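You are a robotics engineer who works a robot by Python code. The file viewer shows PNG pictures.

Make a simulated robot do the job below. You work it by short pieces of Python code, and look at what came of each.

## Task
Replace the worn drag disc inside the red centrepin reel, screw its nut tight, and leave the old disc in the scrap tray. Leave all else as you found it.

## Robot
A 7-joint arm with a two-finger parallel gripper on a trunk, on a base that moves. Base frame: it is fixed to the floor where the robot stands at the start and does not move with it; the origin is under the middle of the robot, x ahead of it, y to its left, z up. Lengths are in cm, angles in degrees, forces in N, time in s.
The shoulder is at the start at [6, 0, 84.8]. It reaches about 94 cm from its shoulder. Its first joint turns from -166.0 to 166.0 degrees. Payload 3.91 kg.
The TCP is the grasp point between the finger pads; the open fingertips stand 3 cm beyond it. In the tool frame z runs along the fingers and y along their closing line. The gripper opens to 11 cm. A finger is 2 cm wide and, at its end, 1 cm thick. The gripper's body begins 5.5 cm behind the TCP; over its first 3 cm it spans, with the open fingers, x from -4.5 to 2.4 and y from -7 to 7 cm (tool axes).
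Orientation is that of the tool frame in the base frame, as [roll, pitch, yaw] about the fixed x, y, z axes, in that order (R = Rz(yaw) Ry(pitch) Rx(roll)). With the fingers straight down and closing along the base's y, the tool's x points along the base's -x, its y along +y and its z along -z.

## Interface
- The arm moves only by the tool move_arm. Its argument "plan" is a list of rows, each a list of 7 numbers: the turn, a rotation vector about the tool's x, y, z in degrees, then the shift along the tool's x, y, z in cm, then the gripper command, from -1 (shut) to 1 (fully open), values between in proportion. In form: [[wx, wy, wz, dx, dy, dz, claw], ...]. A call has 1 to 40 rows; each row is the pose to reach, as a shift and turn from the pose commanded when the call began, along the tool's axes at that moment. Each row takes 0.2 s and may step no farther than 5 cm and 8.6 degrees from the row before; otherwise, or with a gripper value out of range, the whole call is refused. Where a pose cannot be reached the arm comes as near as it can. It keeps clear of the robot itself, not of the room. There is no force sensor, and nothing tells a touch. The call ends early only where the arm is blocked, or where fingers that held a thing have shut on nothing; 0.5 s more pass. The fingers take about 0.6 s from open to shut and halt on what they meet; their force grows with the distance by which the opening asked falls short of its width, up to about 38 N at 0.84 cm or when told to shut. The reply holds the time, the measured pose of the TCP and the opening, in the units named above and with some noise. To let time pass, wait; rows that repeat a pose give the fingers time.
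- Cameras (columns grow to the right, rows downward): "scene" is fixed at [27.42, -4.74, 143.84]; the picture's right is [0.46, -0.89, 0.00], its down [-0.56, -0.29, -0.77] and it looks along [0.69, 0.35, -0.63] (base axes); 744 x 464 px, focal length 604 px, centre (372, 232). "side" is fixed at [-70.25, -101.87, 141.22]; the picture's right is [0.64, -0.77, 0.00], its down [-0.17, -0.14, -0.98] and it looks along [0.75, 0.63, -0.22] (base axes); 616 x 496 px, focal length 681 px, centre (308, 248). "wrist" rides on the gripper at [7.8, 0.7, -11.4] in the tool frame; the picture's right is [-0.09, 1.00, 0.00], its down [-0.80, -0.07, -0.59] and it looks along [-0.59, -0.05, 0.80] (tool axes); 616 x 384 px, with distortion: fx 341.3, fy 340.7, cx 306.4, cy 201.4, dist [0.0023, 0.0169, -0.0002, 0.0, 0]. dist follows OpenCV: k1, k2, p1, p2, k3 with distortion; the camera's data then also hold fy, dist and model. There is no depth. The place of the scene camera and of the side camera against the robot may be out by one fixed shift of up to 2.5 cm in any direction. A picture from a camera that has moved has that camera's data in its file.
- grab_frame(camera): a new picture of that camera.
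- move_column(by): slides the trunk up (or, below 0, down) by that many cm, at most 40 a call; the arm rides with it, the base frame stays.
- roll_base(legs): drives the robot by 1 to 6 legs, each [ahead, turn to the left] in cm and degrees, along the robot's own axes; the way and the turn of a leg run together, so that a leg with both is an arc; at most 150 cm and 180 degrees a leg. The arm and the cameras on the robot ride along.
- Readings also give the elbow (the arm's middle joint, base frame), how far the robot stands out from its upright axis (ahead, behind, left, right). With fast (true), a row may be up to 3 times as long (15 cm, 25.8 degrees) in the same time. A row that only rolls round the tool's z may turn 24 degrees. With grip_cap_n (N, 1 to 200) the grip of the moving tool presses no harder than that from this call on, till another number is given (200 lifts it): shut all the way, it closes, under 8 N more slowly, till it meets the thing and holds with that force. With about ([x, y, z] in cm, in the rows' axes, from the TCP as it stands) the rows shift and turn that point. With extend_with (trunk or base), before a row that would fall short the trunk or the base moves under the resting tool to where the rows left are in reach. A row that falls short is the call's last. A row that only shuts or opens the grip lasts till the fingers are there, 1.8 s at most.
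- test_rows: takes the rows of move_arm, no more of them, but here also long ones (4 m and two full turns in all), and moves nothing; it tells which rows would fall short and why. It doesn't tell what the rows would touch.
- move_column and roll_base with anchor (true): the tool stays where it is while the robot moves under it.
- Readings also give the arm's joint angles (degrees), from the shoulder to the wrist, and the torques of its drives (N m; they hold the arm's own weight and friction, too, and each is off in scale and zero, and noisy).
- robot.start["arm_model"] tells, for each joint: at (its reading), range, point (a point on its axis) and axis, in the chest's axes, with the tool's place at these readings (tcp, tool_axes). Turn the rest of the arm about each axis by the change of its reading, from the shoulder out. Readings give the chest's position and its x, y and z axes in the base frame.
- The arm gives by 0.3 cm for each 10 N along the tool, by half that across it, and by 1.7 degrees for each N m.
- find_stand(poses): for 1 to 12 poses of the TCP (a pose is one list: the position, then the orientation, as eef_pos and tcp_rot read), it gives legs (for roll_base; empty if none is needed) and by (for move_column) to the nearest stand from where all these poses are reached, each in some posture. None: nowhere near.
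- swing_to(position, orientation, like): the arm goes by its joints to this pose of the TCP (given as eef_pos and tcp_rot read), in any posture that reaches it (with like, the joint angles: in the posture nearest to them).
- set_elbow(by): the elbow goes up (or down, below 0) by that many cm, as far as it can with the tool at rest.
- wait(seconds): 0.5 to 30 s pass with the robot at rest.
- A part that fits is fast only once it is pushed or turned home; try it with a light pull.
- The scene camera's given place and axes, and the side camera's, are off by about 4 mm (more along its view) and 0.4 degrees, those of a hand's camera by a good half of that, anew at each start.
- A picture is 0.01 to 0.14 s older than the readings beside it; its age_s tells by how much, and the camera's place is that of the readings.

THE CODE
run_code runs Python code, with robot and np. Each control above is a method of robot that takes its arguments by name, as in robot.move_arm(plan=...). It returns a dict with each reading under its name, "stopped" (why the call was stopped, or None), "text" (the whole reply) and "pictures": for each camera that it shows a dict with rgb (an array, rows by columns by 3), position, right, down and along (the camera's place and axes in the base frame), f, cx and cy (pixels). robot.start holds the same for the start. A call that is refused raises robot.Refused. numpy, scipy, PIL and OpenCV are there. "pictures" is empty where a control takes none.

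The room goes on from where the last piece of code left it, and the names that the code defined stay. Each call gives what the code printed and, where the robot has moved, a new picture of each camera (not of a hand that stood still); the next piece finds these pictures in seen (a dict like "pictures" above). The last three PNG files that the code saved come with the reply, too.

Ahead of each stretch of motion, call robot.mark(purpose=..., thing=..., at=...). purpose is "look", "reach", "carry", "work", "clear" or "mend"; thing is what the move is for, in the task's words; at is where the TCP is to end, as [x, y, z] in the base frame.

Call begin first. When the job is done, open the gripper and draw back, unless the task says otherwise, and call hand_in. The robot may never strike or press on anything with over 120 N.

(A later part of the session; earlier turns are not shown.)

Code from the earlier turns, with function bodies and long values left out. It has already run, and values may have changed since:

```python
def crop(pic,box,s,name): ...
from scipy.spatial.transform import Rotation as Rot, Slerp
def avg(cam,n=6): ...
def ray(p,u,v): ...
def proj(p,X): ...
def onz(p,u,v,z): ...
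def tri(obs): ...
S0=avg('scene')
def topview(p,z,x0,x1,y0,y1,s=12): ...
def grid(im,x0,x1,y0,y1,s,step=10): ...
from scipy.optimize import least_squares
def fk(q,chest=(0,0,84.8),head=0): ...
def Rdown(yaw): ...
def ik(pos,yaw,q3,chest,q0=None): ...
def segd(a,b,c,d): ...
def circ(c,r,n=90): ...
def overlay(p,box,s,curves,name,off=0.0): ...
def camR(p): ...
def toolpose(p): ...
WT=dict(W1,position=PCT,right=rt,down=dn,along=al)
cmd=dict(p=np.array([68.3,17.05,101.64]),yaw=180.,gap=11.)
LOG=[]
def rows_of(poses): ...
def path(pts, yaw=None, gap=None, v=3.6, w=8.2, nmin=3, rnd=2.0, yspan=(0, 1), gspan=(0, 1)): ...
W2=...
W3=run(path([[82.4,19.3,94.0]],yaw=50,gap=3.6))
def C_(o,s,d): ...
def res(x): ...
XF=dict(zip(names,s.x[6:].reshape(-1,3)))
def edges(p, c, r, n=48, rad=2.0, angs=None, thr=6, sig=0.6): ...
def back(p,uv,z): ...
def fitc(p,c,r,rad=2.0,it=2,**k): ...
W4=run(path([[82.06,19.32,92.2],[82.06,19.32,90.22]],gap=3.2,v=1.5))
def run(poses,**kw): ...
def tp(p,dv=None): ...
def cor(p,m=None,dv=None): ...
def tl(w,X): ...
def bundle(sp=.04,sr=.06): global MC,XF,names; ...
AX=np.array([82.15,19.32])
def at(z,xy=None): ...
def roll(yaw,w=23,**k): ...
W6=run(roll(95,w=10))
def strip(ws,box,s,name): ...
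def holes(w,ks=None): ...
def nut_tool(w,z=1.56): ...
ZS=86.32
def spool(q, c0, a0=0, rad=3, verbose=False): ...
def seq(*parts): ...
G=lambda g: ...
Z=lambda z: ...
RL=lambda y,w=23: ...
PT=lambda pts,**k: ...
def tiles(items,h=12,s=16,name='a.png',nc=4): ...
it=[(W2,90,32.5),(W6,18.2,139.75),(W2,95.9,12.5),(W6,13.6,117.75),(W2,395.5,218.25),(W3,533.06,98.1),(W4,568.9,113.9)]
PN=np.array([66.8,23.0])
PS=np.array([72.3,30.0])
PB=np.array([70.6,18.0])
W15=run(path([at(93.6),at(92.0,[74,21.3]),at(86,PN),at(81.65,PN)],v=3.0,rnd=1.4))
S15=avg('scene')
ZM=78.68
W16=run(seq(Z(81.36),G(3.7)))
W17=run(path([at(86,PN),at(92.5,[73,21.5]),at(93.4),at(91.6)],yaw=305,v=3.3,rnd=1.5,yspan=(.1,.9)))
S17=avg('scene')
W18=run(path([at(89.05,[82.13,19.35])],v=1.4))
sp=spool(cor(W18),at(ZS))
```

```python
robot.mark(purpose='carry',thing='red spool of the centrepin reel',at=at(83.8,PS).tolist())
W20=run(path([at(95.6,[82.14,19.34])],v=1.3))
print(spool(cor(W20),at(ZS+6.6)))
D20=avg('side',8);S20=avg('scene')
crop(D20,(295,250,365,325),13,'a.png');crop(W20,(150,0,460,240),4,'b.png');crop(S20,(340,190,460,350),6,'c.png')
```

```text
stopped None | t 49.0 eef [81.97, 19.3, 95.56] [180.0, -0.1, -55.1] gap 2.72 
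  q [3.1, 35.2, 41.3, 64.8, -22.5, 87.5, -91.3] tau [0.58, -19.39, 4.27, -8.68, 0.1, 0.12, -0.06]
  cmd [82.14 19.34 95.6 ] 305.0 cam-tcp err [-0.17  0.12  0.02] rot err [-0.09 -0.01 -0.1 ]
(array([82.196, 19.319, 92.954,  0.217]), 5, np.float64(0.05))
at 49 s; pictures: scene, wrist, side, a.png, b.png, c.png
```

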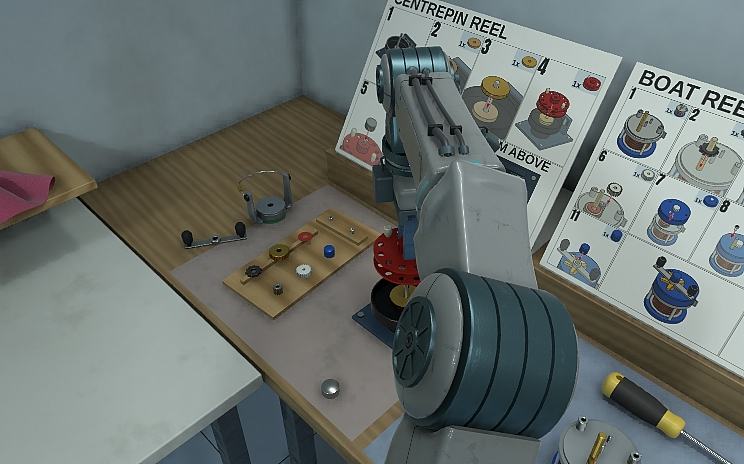

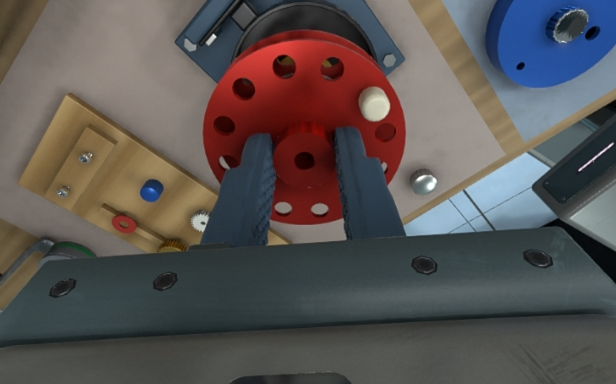

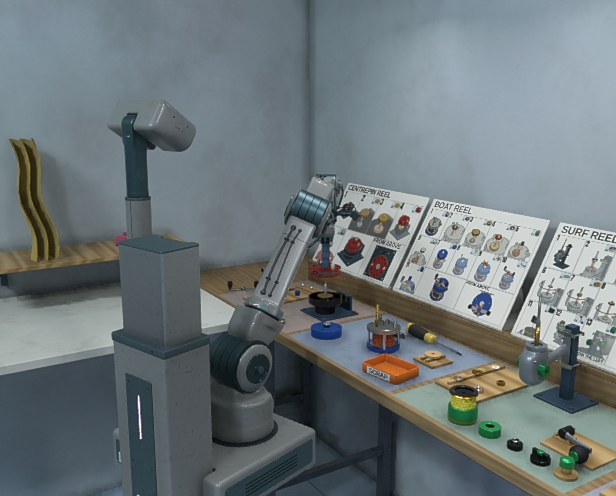

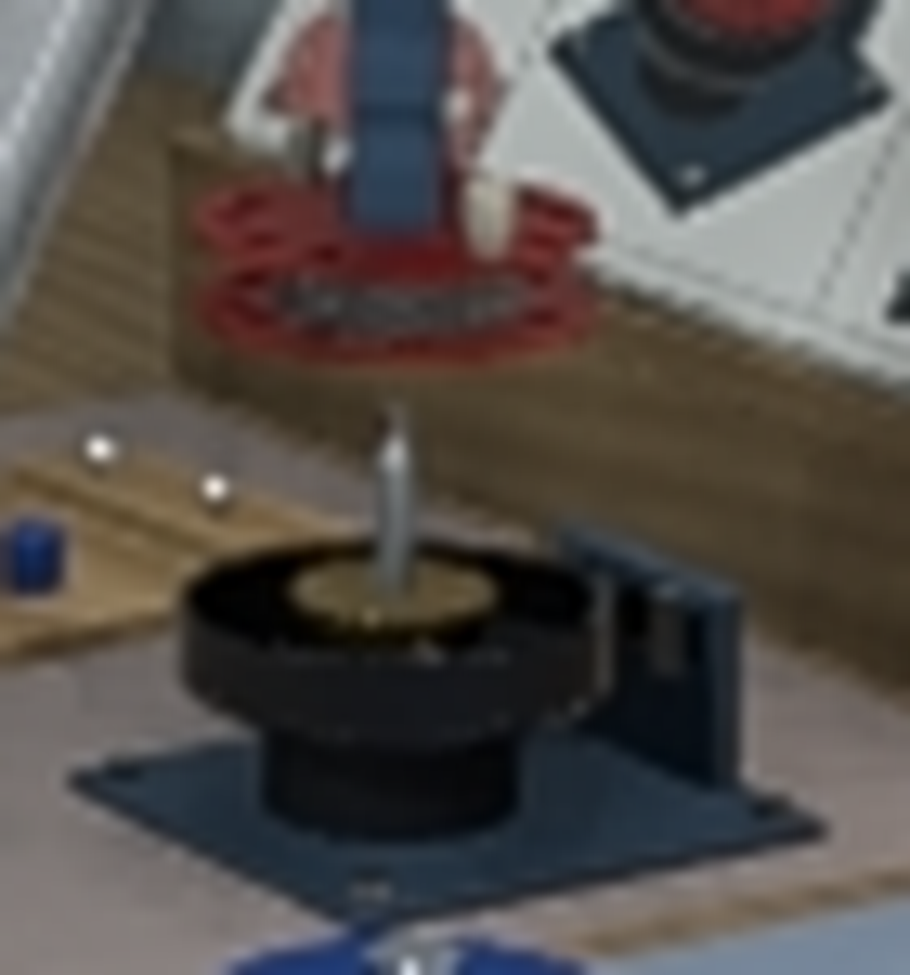

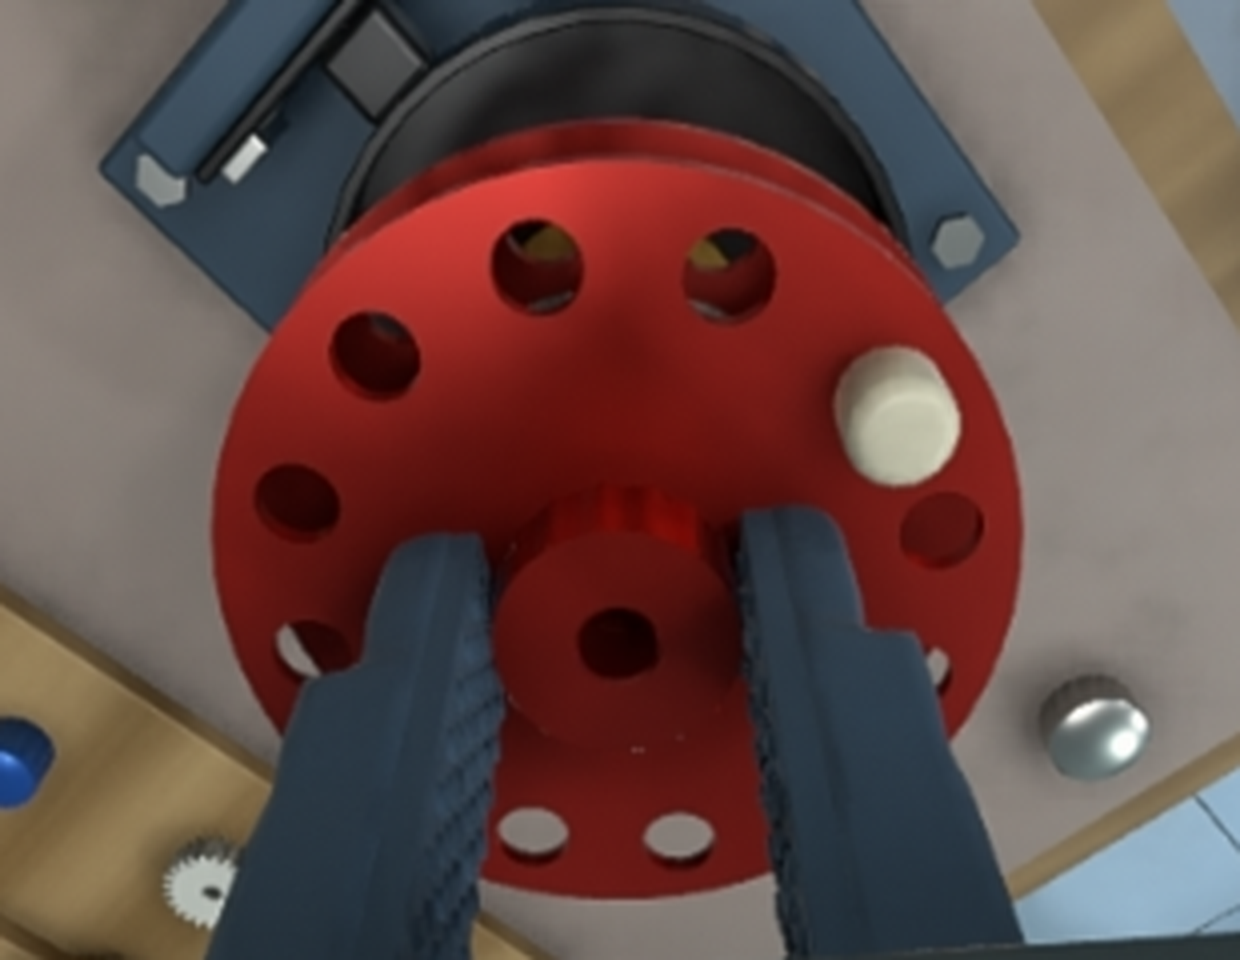

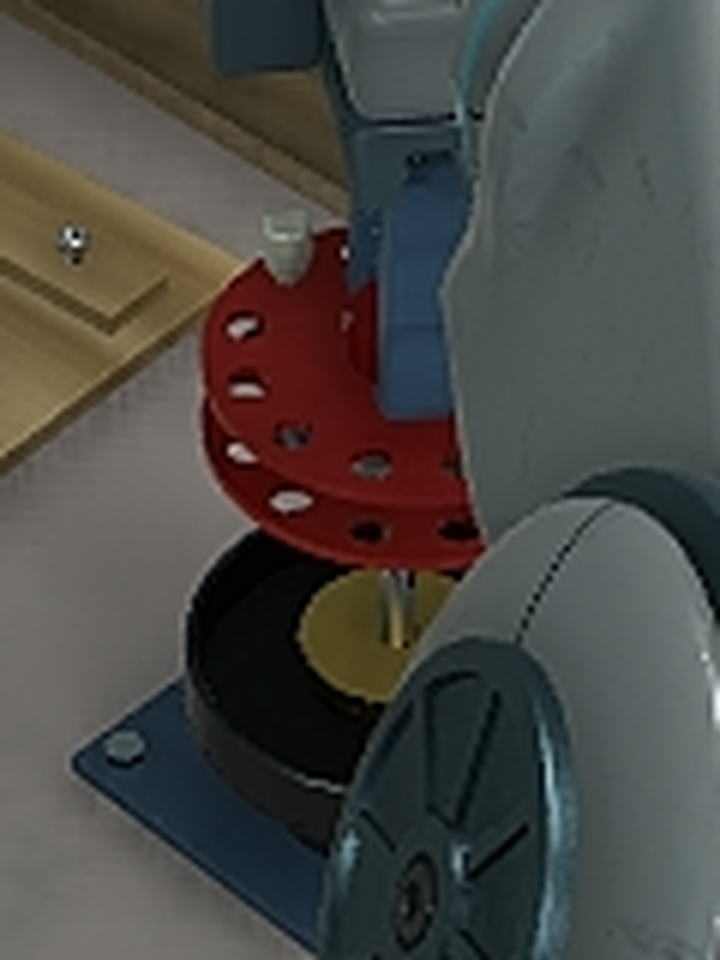

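```python
W21=run(path([at(95.2,[77.5,24.4]),at(89,PS),at(83.9,PS)],v=2.8,rnd=3)+[(at(83.55,PS),305,0),(at(83.38,PS),305,0)])
print(spool(cor(W21),at(83.38-2.65,PS)))
S21=avg('scene');crop(S21,(270,240,470,420),6,'a.png');crop(W21,(150,0,460,240),4,'b.png')
```

```text
stopped None | t 52.1 eef [72.01, 30.09, 83.42] [180.0, -0.1, -55.1] gap 2.72 
  q [-4.6, 33.6, 42.9, 90.0, -24.5, 66.2, -72.1] tau [0.64, -17.69, 4.29, -8.48, -0.05, 0.11, -0.06]
  cmd [72.3  30.   83.38] 305.0 cam-tcp err [-0.11  0.06  0.07] rot err [-0.05 -0.11 -0.02]
(array([72.356, 29.977, 80.735,  0.205]), 4, np.float64(0.05))
at 52 s; pictures: scene, wrist, side, a.png, b.png
```

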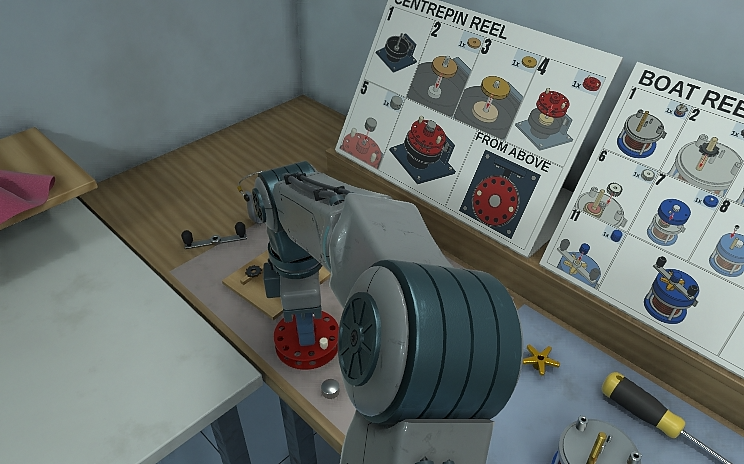

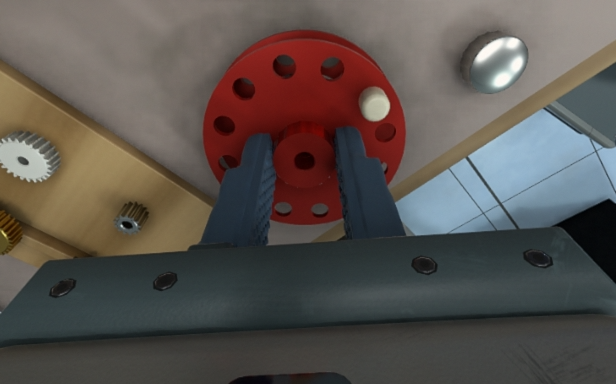

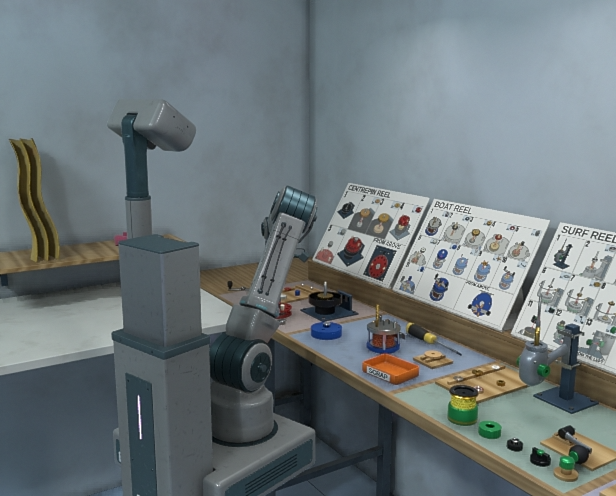

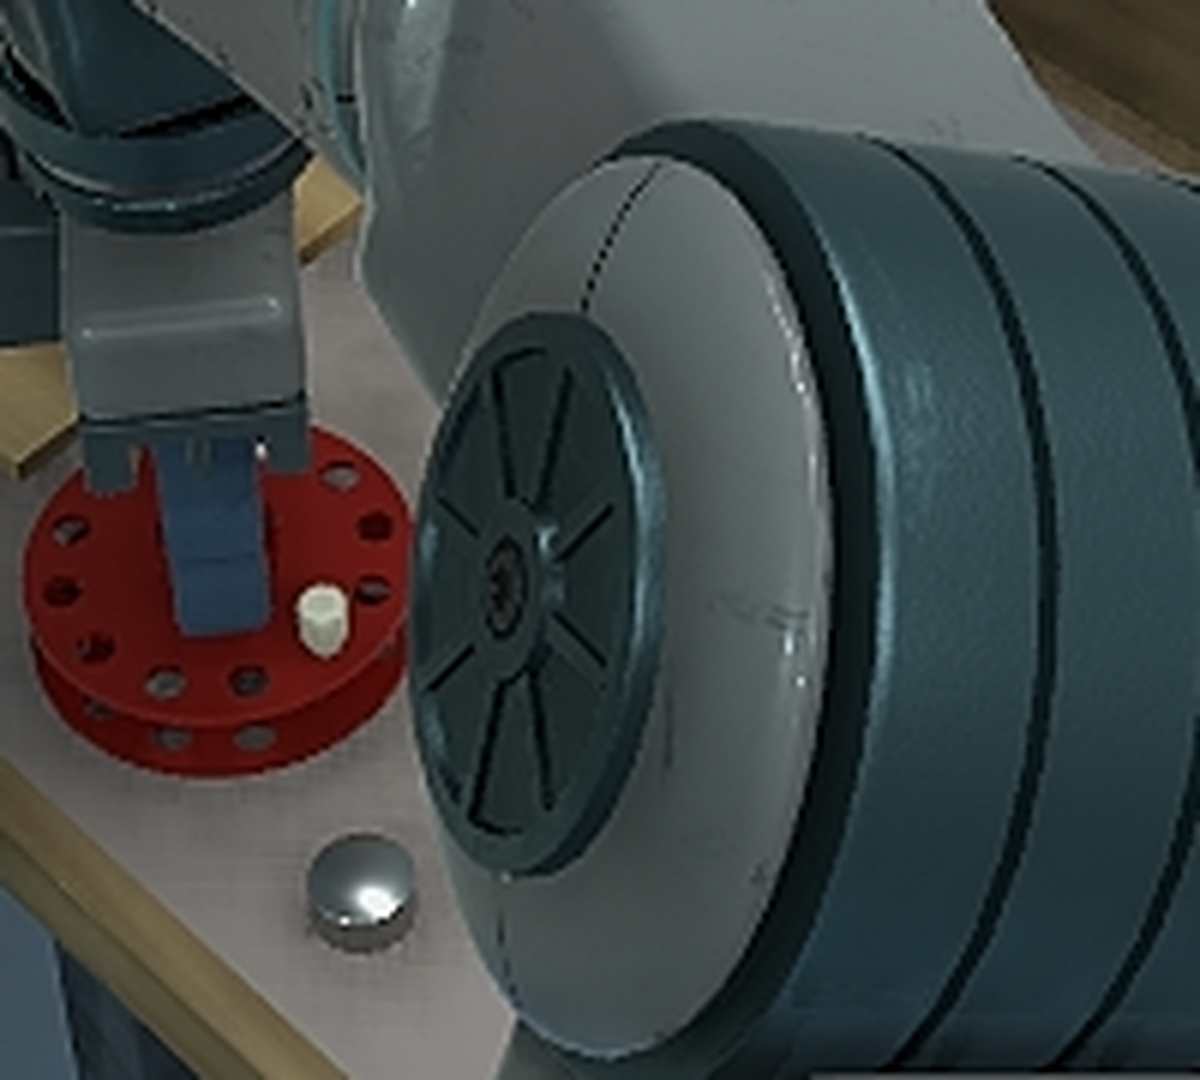

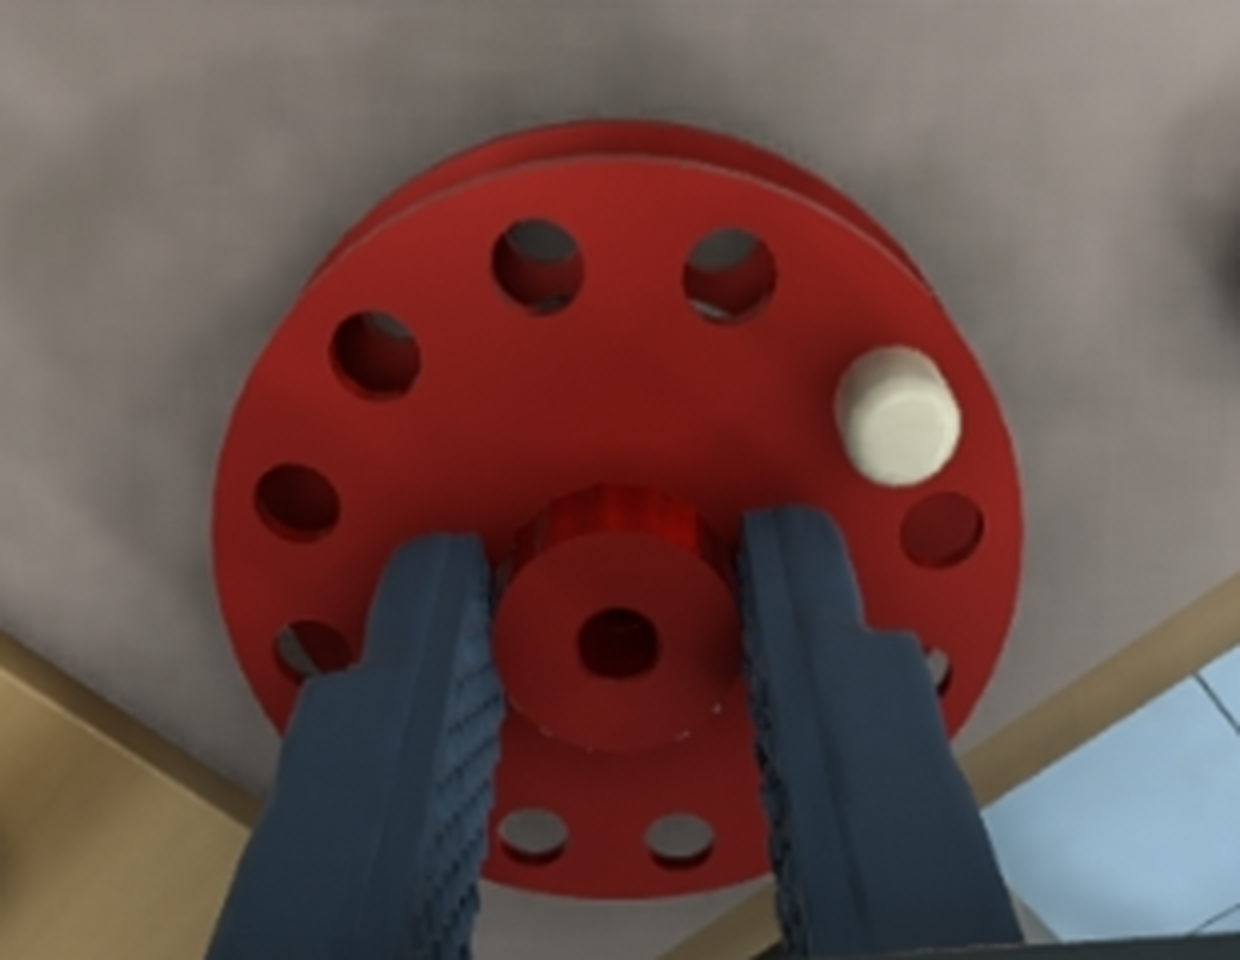

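```python
q=cor(W21);c=np.array([72.356,29.977,80.735])
ct,rt_,e,_=fitc(q,c,4.65,angs=305+np.r_[np.arange(-85,-55,2),np.arange(55,85,2),np.arange(160,200,2)]);print(ct,rt_,e)
E=edges(q,c-[0,0,1.8],rt_,rad=3,angs=305+np.arange(-20,21,2))
s=least_squares(lambda z:np.linalg.norm(back(q,E,z[0])[:,:2]-c[:2],axis=1)-rt_,[79]);print('lower flange top',s.x,c[2]-s.x)
zt=83.38-max(0,min(.3,s.x[0]-.22-ZM));print(zt)
W22=run(seq(*([Z(zt)] if zt<83.3 else []),G(3.7)))
SP=spool(cor(W22),at(80.7,PS));print(SP);ZSP=cmd['p'][2]
robot.mark(purpose='reach',thing='brass disc inside the centrepin reel',at=at(86.4).tolist())
W23=run(path([at(89,PS),at(93.8,[78,23.8]),at(93.6),at(92)],yaw=342,gap=6.0,v=3.3,rnd=2,yspan=(.15,.9),gspan=(.2,.7)))
S23=avg('scene');crop(S23,(350,230,470,350),8,'a.png');crop(W23,(200,0,410,200),6,'b.png')
```

```text
[72.35056081 29.98749654 80.735     ] 4.591308155058926 0.004084443728273879
lower flange top [78.60753783] [2.12746217]
83.38
stopped None | t 52.6 eef [72.02, 30.11, 83.4] [180.0, -0.1, -55.1] gap 3.72 
  q [-4.7, 33.6, 42.9, 89.9, -24.5, 66.2, -72.1] tau [1.01, -17.76, 4.7, -7.94, 0.06, 0.02, -0.1]
  cmd [72.3  30.   83.38] 305.0 cam-tcp err [-0.1   0.07  0.04] rot err [-0.07 -0.11 -0.03]
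(array([72.345, 29.969, 80.653,  0.221]), 5, np.float64(0.05))
stopped None | t 55.1 eef [81.98, 19.25, 92.0] [-179.9, 0.1, -18.1] gap 6.03 
  q [8.6, 38.1, 49.7, 70.5, -28.2, 83.4, -124.1] tau [0.5, -19.33, 4.89, -7.65, 0.06, -0.08, -0.06]
  cmd [82.15 19.32 92.  ] 342.0 cam-tcp err [-0.16 -0.18 -0.1 ] rot err [ 0.08  0.03 -0.05]
at 55 s; pictures: scene, wrist, side, a.png, b.png
```

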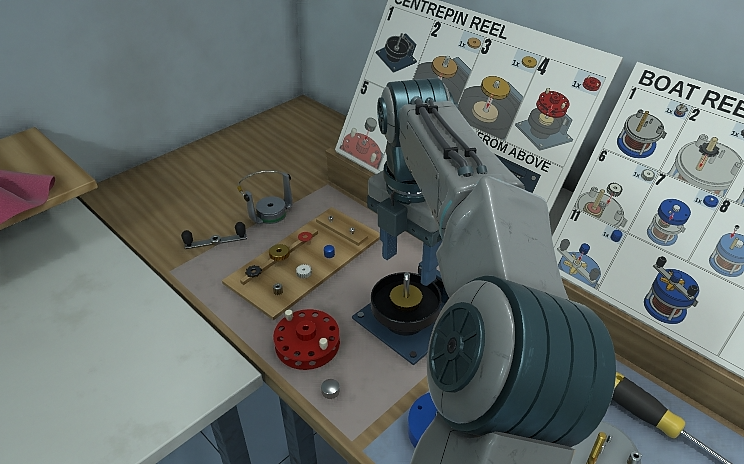

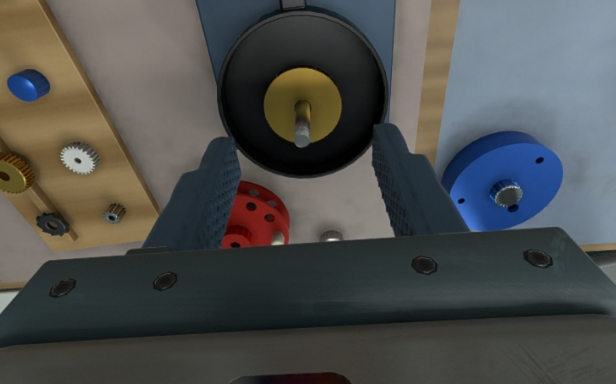

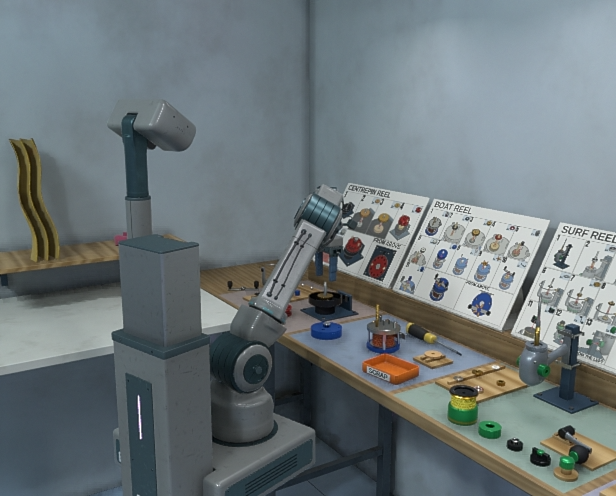

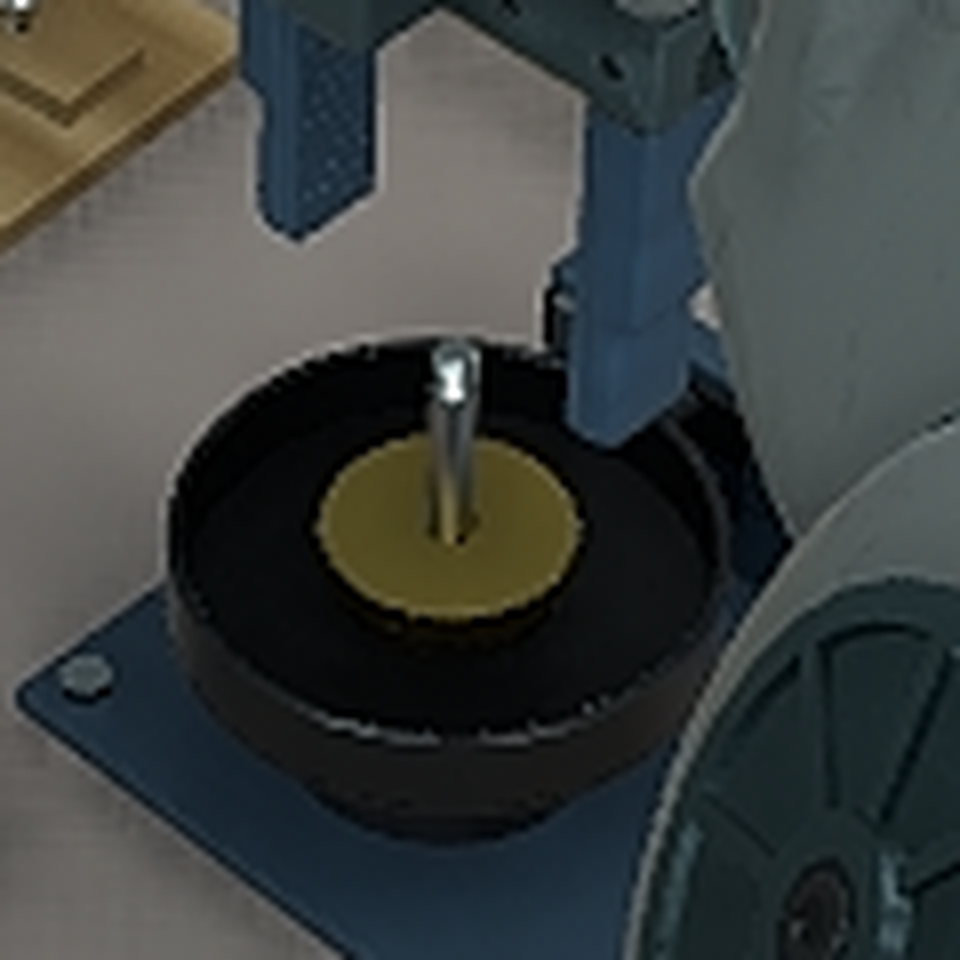

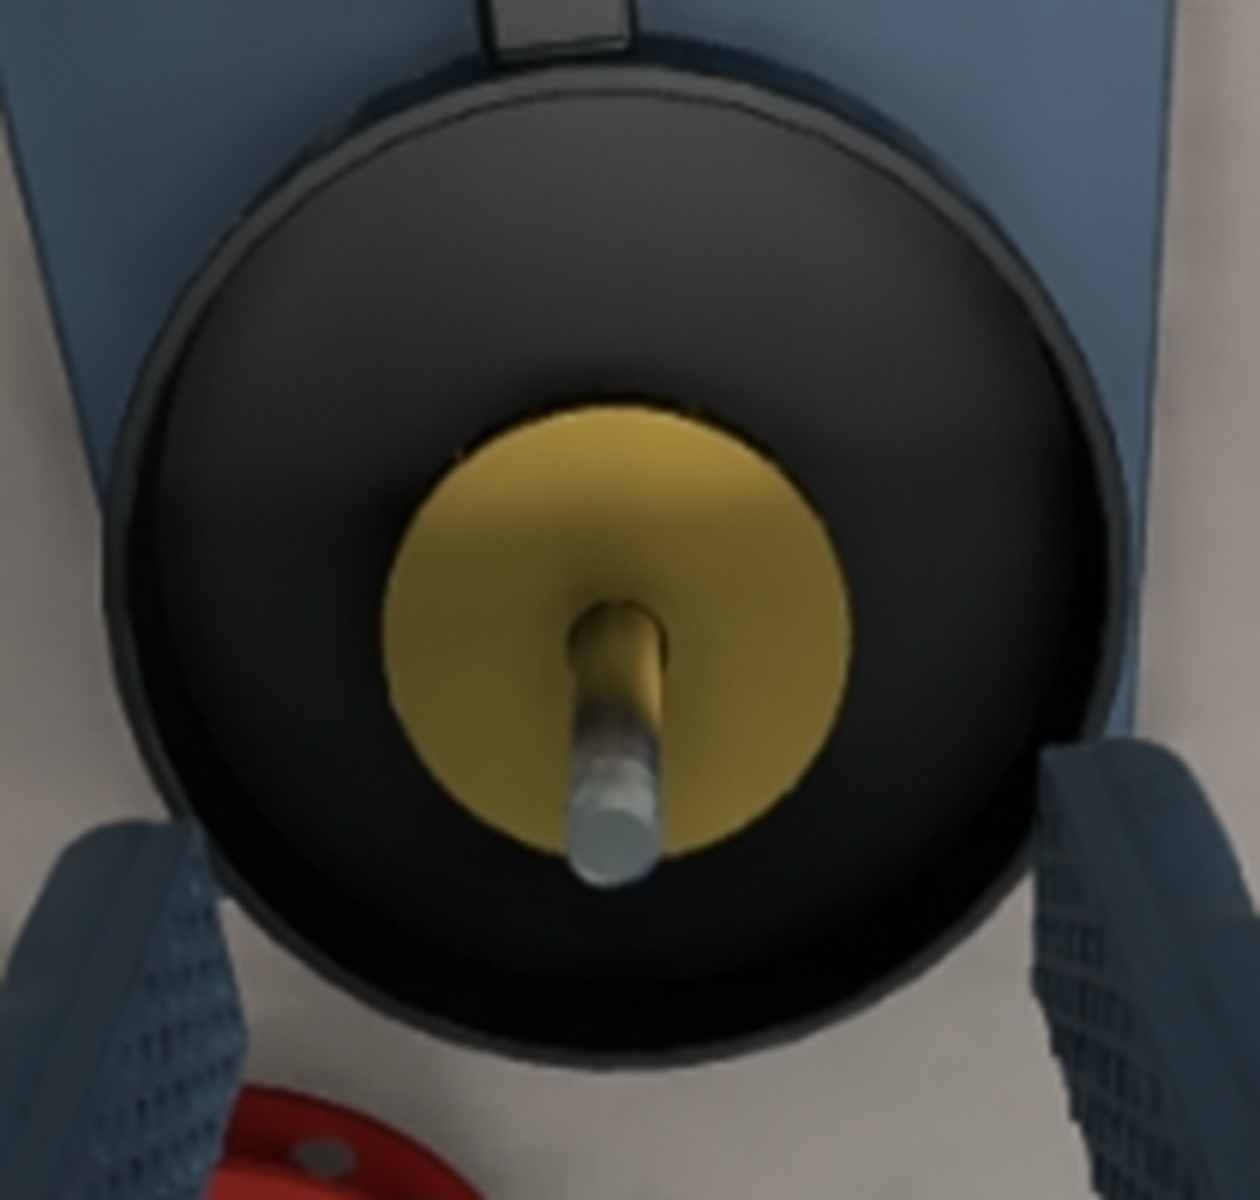

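```python
# align the scene camera with the working frame
sc=C_((360,250),11,dict(kA=(738,440),kB=(302,153),h1=(600,586),h2=(446,586),h3=(309,530),h4=(228,435),h5=(224,326),h8=(706,234),h9=(791,325)))
sc.update(B1=(413.3,353.8),B2=(360.8,314.3),b1=(441,436.3),nut=(407,272.4))
XS=np.array([XF[k] for k in sc]+[[93.69,4.81,78.65],[61.81,17.11,78.65]]);US=np.array(list(sc.values())+[(524.5,304),(352,441)])
def cs(p,x=None):
    x=SCX if x is None else x
    R=Rot.from_rotvec(np.radians(x[3:])).as_matrix()@camR(S0);return dict(p,position=S0['position']+x[:3],right=R[:,0],down=R[:,1],along=R[:,2])
wt=np.r_[np.ones(len(sc))/.3,1/1.5,1/1.5][:,None]
s=least_squares(lambda x:np.r_[((proj(cs(S0,x),XS)-US)*wt).ravel(),x[:3]/2,x[3:]/.4],np.zeros(6));SCX=s.x;print(SCX.round(2),(proj(cs(S0),XS)-US).round(1).tolist())
def zfit(q,z,r,xy=None,**k):
    xy=AX if xy is None else xy
    for it in range(2):
        E=edges(q,at(z,xy),r,**k)
        s=least_squares(lambda x:np.linalg.norm(back(q,E,x[0])[:,:2]-xy,axis=1)-x[1],[z,r],loss='cauchy',f_scale=.03);z,r=s.x
    return round(z,3),round(r,3),round(np.median(np.abs(s.fun)),3)
print('brass scene',zfit(cs(S23),84.3,2.3),'wrist',zfit(cor(W23),84.3,2.3,rad=3))
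print('cup wrist',zfit(cor(W23),84.1,5.0,rad=3,n=120))
print(fitc(cor(W23),at(84.3),2.3,rad=3)[:3],fitc(cor(W23),at(88.5),.33,rad=2)[:3])
def gam(p,g=.5): return dict(p,rgb=(255*(p['rgb']/255.)**g).astype(np.uint8))
overlay(gam(cs(S23)),(365,262,450,340),13,[circ(at(84.3),2.3,40),circ(at(83.7),2.3,40),circ(at(88.5),.33,10),circ(at(84.1),5,60),circ(at(82.5),4.75,60)],'a.png')
```

```text
[-0.93  0.3   1.24  0.41  0.06  0.04] [[-0.0, 0.5], [0.1, 0.5], [0.1, -0.3], [-0.1, -0.1], [-0.2, -0.2], [0.0, -0.1], [0.3, 0.1], [-0.1, 0.1], [-0.1, 0.0], [-0.1, -0.2], [0.0, -0.1], [0.2, 0.3], [0.0, -0.5], [-0.5, -0.4], [-0.5, -2.3]]
brass scene (np.float64(84.132), np.float64(2.29), np.float64(0.016)) wrist (np.float64(84.361), np.float64(2.326), np.float64(0.054))
cup wrist (np.float64(84.166), np.float64(4.896), np.float64(0.057))
(array([82.21020739, 19.43856464, 84.3       ]), np.float64(2.254347385151062), np.float64(0.004706056854436813)) (array([82.19821136, 19.39437517, 88.5       ]), np.float64(0.3235700363398589), np.float64(0.01008044425884208))
at 55 s; pictures: a.png
```

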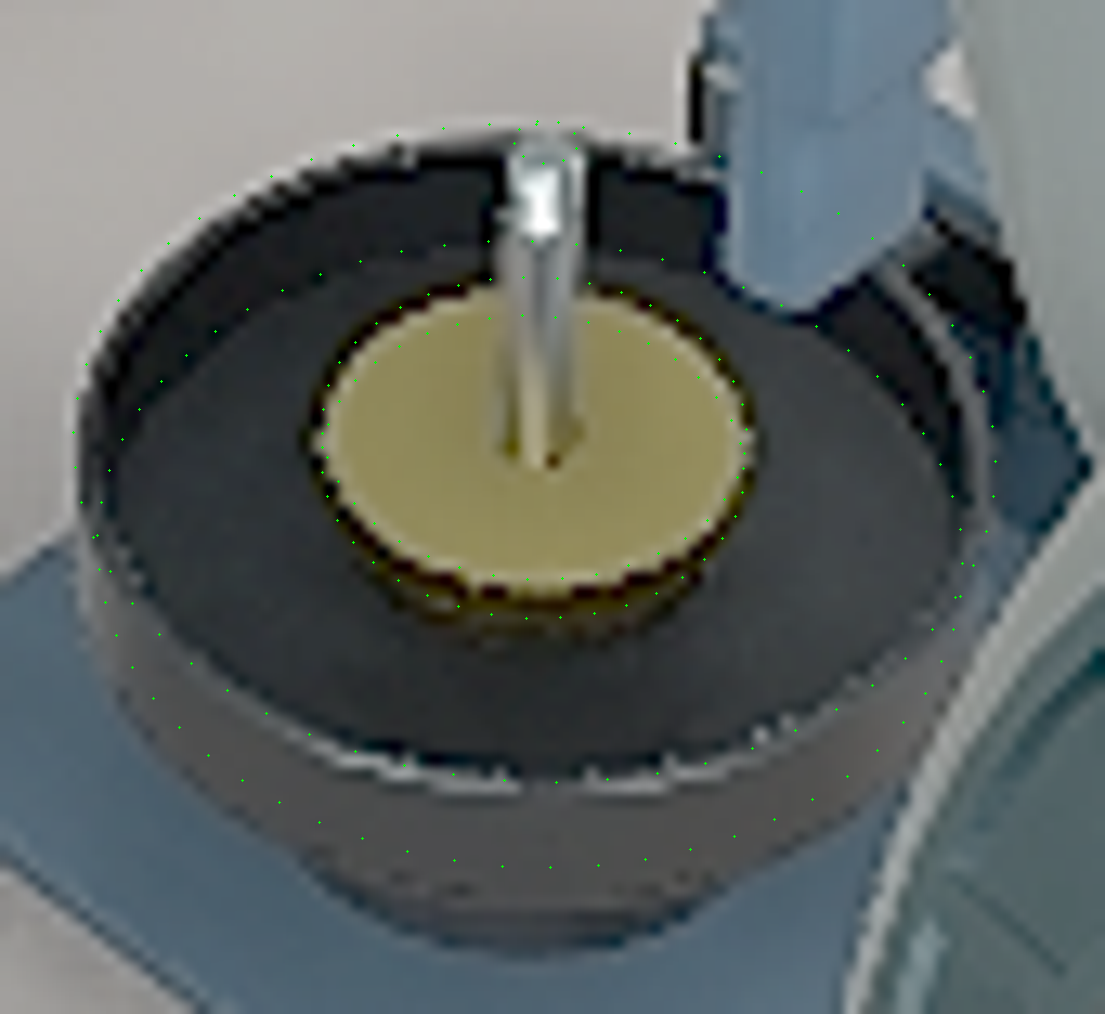

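```python
W24=run(path([at(86.05,[82.15,19.34])],gap=5.6,v=2))
c,r_,e,_=fitc(cor(W24),at(84.2),2.27,rad=3);print(c,r_,e,tl(W24,c))
c2,r_,e,_=fitc(cor(W24),at(88.3),.33,rad=3);print(c2,r_,e)
S24=avg('scene');crop(gam(S24,.7),(360,240,460,345),9,'a.png');crop(gam(W24,.7),(180,20,440,250),4.5,'b.png')
```

```text
stopped None | t 56.5 eef [81.96, 19.24, 86.09] [-179.9, 0.1, -18.1] gap 5.73 
  q [9.8, 40.5, 49.7, 77.5, -30.7, 75.6, -121.6] tau [0.54, -18.56, 5.15, -8.03, -0.04, 0.01, -0.17]
  cmd [82.15 19.34 86.05] 342.0 cam-tcp err [-0.24  0.02  0.  ] rot err [ 0.15 -0.12 -0.1 ]
[82.27351948 19.33760879 84.2       ] 2.252715272737677 0.004450484109429498 [ 0.118 -0.036  1.85 ]
[82.22258848 19.37684694 88.3       ] 0.3353847387485954 0.004293809932396531
at 57 s; pictures: scene, wrist, side, a.png, b.png
```

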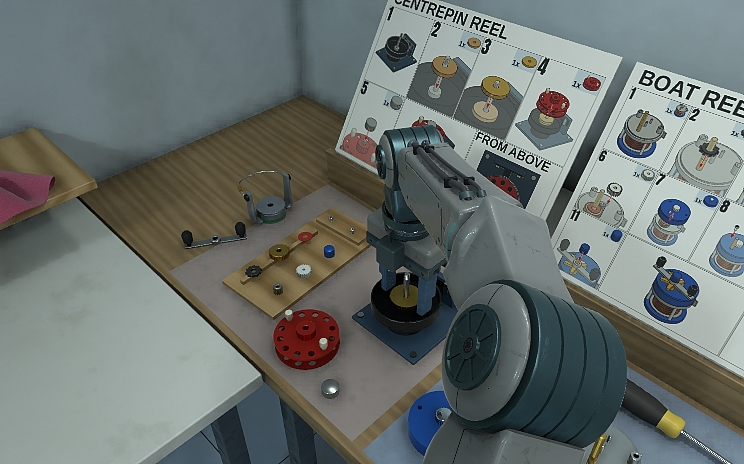

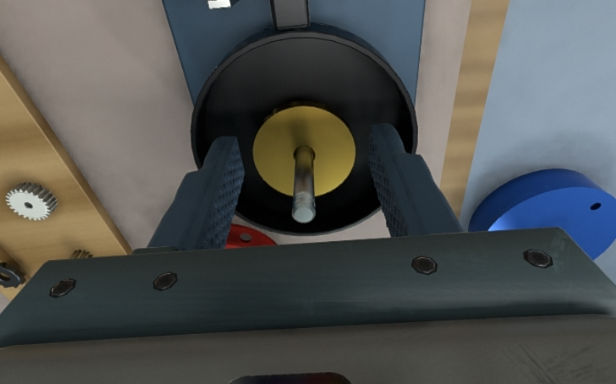

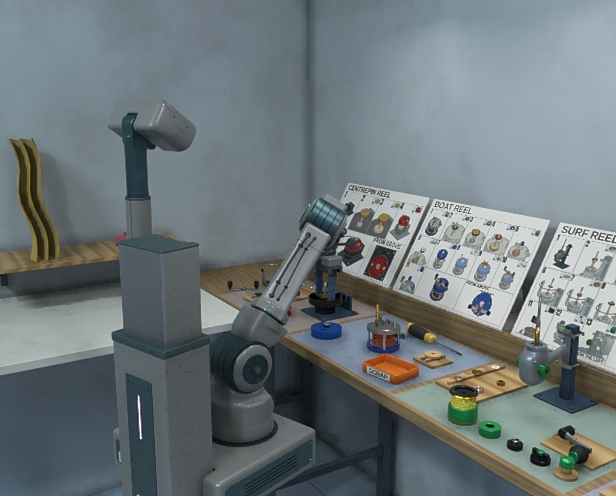

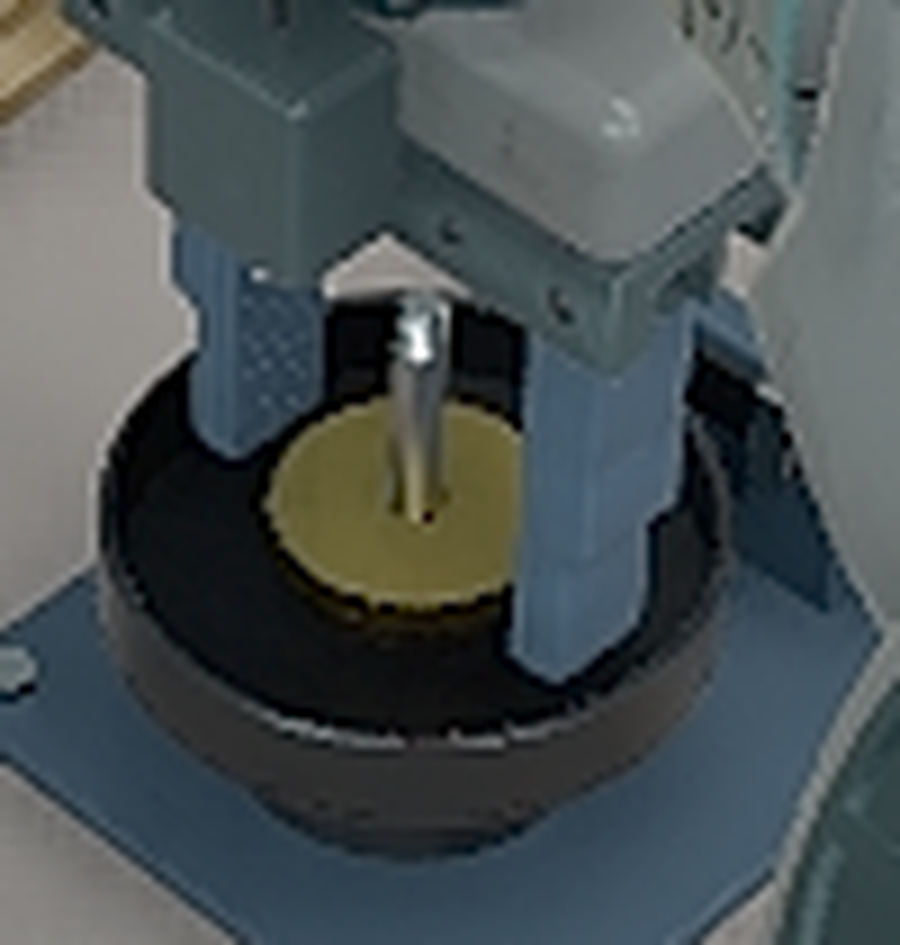

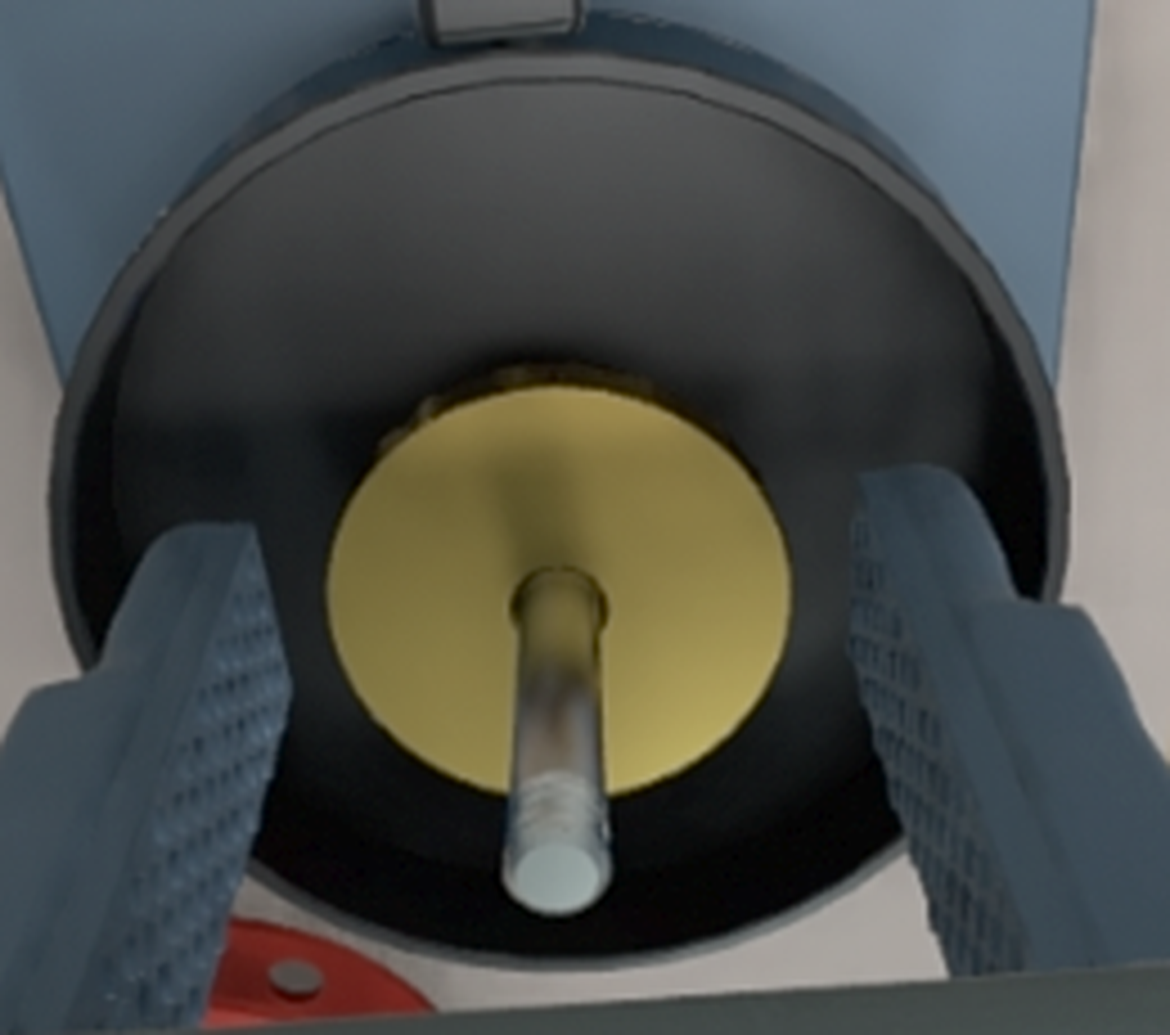

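```python
def intool(w,z,r,c=(0,0),**k):
    q=dict(cor(WT),rgb=w['rgb']);k.setdefault('rad',4);k.setdefault('angs',np.r_[np.arange(-55,56,4),np.arange(140,221,4)])
    c,r_,e,E=fitc(q,[c[0],c[1],z],r,**k);return c.round(3),round(r_,3),round(e,4)
W25=run(seq(G(0)));print(intool(W24,1.85,2.25),intool(W25,1.85,2.25))
assert 4.1<LOG[-1][1]['finger_gap']<4.8
robot.mark(purpose='carry',thing='brass disc of the centrepin reel',at=at(81.25,PB).tolist())
W26=run(path([at(92.0,[82.15,19.34])],v=1.2));print(intool(W26,1.85,2.25))
S26=avg('scene');crop(gam(S26,.7),(360,230,460,335),9,'a.png');strip([gam(W25,.7),gam(W26,.7)],(190,0,430,240),3.2,'b.png')
D26=avg('side',8);crop(D26,(295,255,365,325),13,'c.png')
```

```text
stopped None | t 57.4 eef [82.0, 19.24, 86.07] [-179.9, 0.1, -18.1] gap 4.5 
  q [9.8, 40.5, 49.6, 77.5, -30.7, 75.6, -121.6] tau [0.91, -19.09, 5.4, -7.92, 0.07, -0.06, -0.1]
  cmd [82.15 19.34 86.05] 342.0 cam-tcp err [-0.2   0.02 -0.02] rot err [ 0.16 -0.11 -0.11]
(array([ 0.119, -0.036,  1.85 ]), np.float64(2.254), np.float64(0.0028)) (array([ 0.073, -0.034,  1.85 ]), np.float64(2.257), np.float64(0.0042))
stopped None | t 59.4 eef [81.92, 19.32, 92.06] [-179.9, 0.1, -18.1] gap 4.5 
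  q [8.8, 38.4, 50.5, 70.5, -28.8, 83.5, -123.7] tau [0.7, -19.82, 5.37, -8.3, 0.11, 0.08, -0.14]
  cmd [82.15 19.34 92.  ] 342.0 cam-tcp err [-0.23 -0.02  0.06] rot err [ 0.04 -0.06 -0.06]
(array([ 0.087, -0.036,  1.85 ]), np.float64(2.243), np.float64(0.0044))
at 59 s; pictures: scene, wrist, side, a.png, b.png, c.png
```

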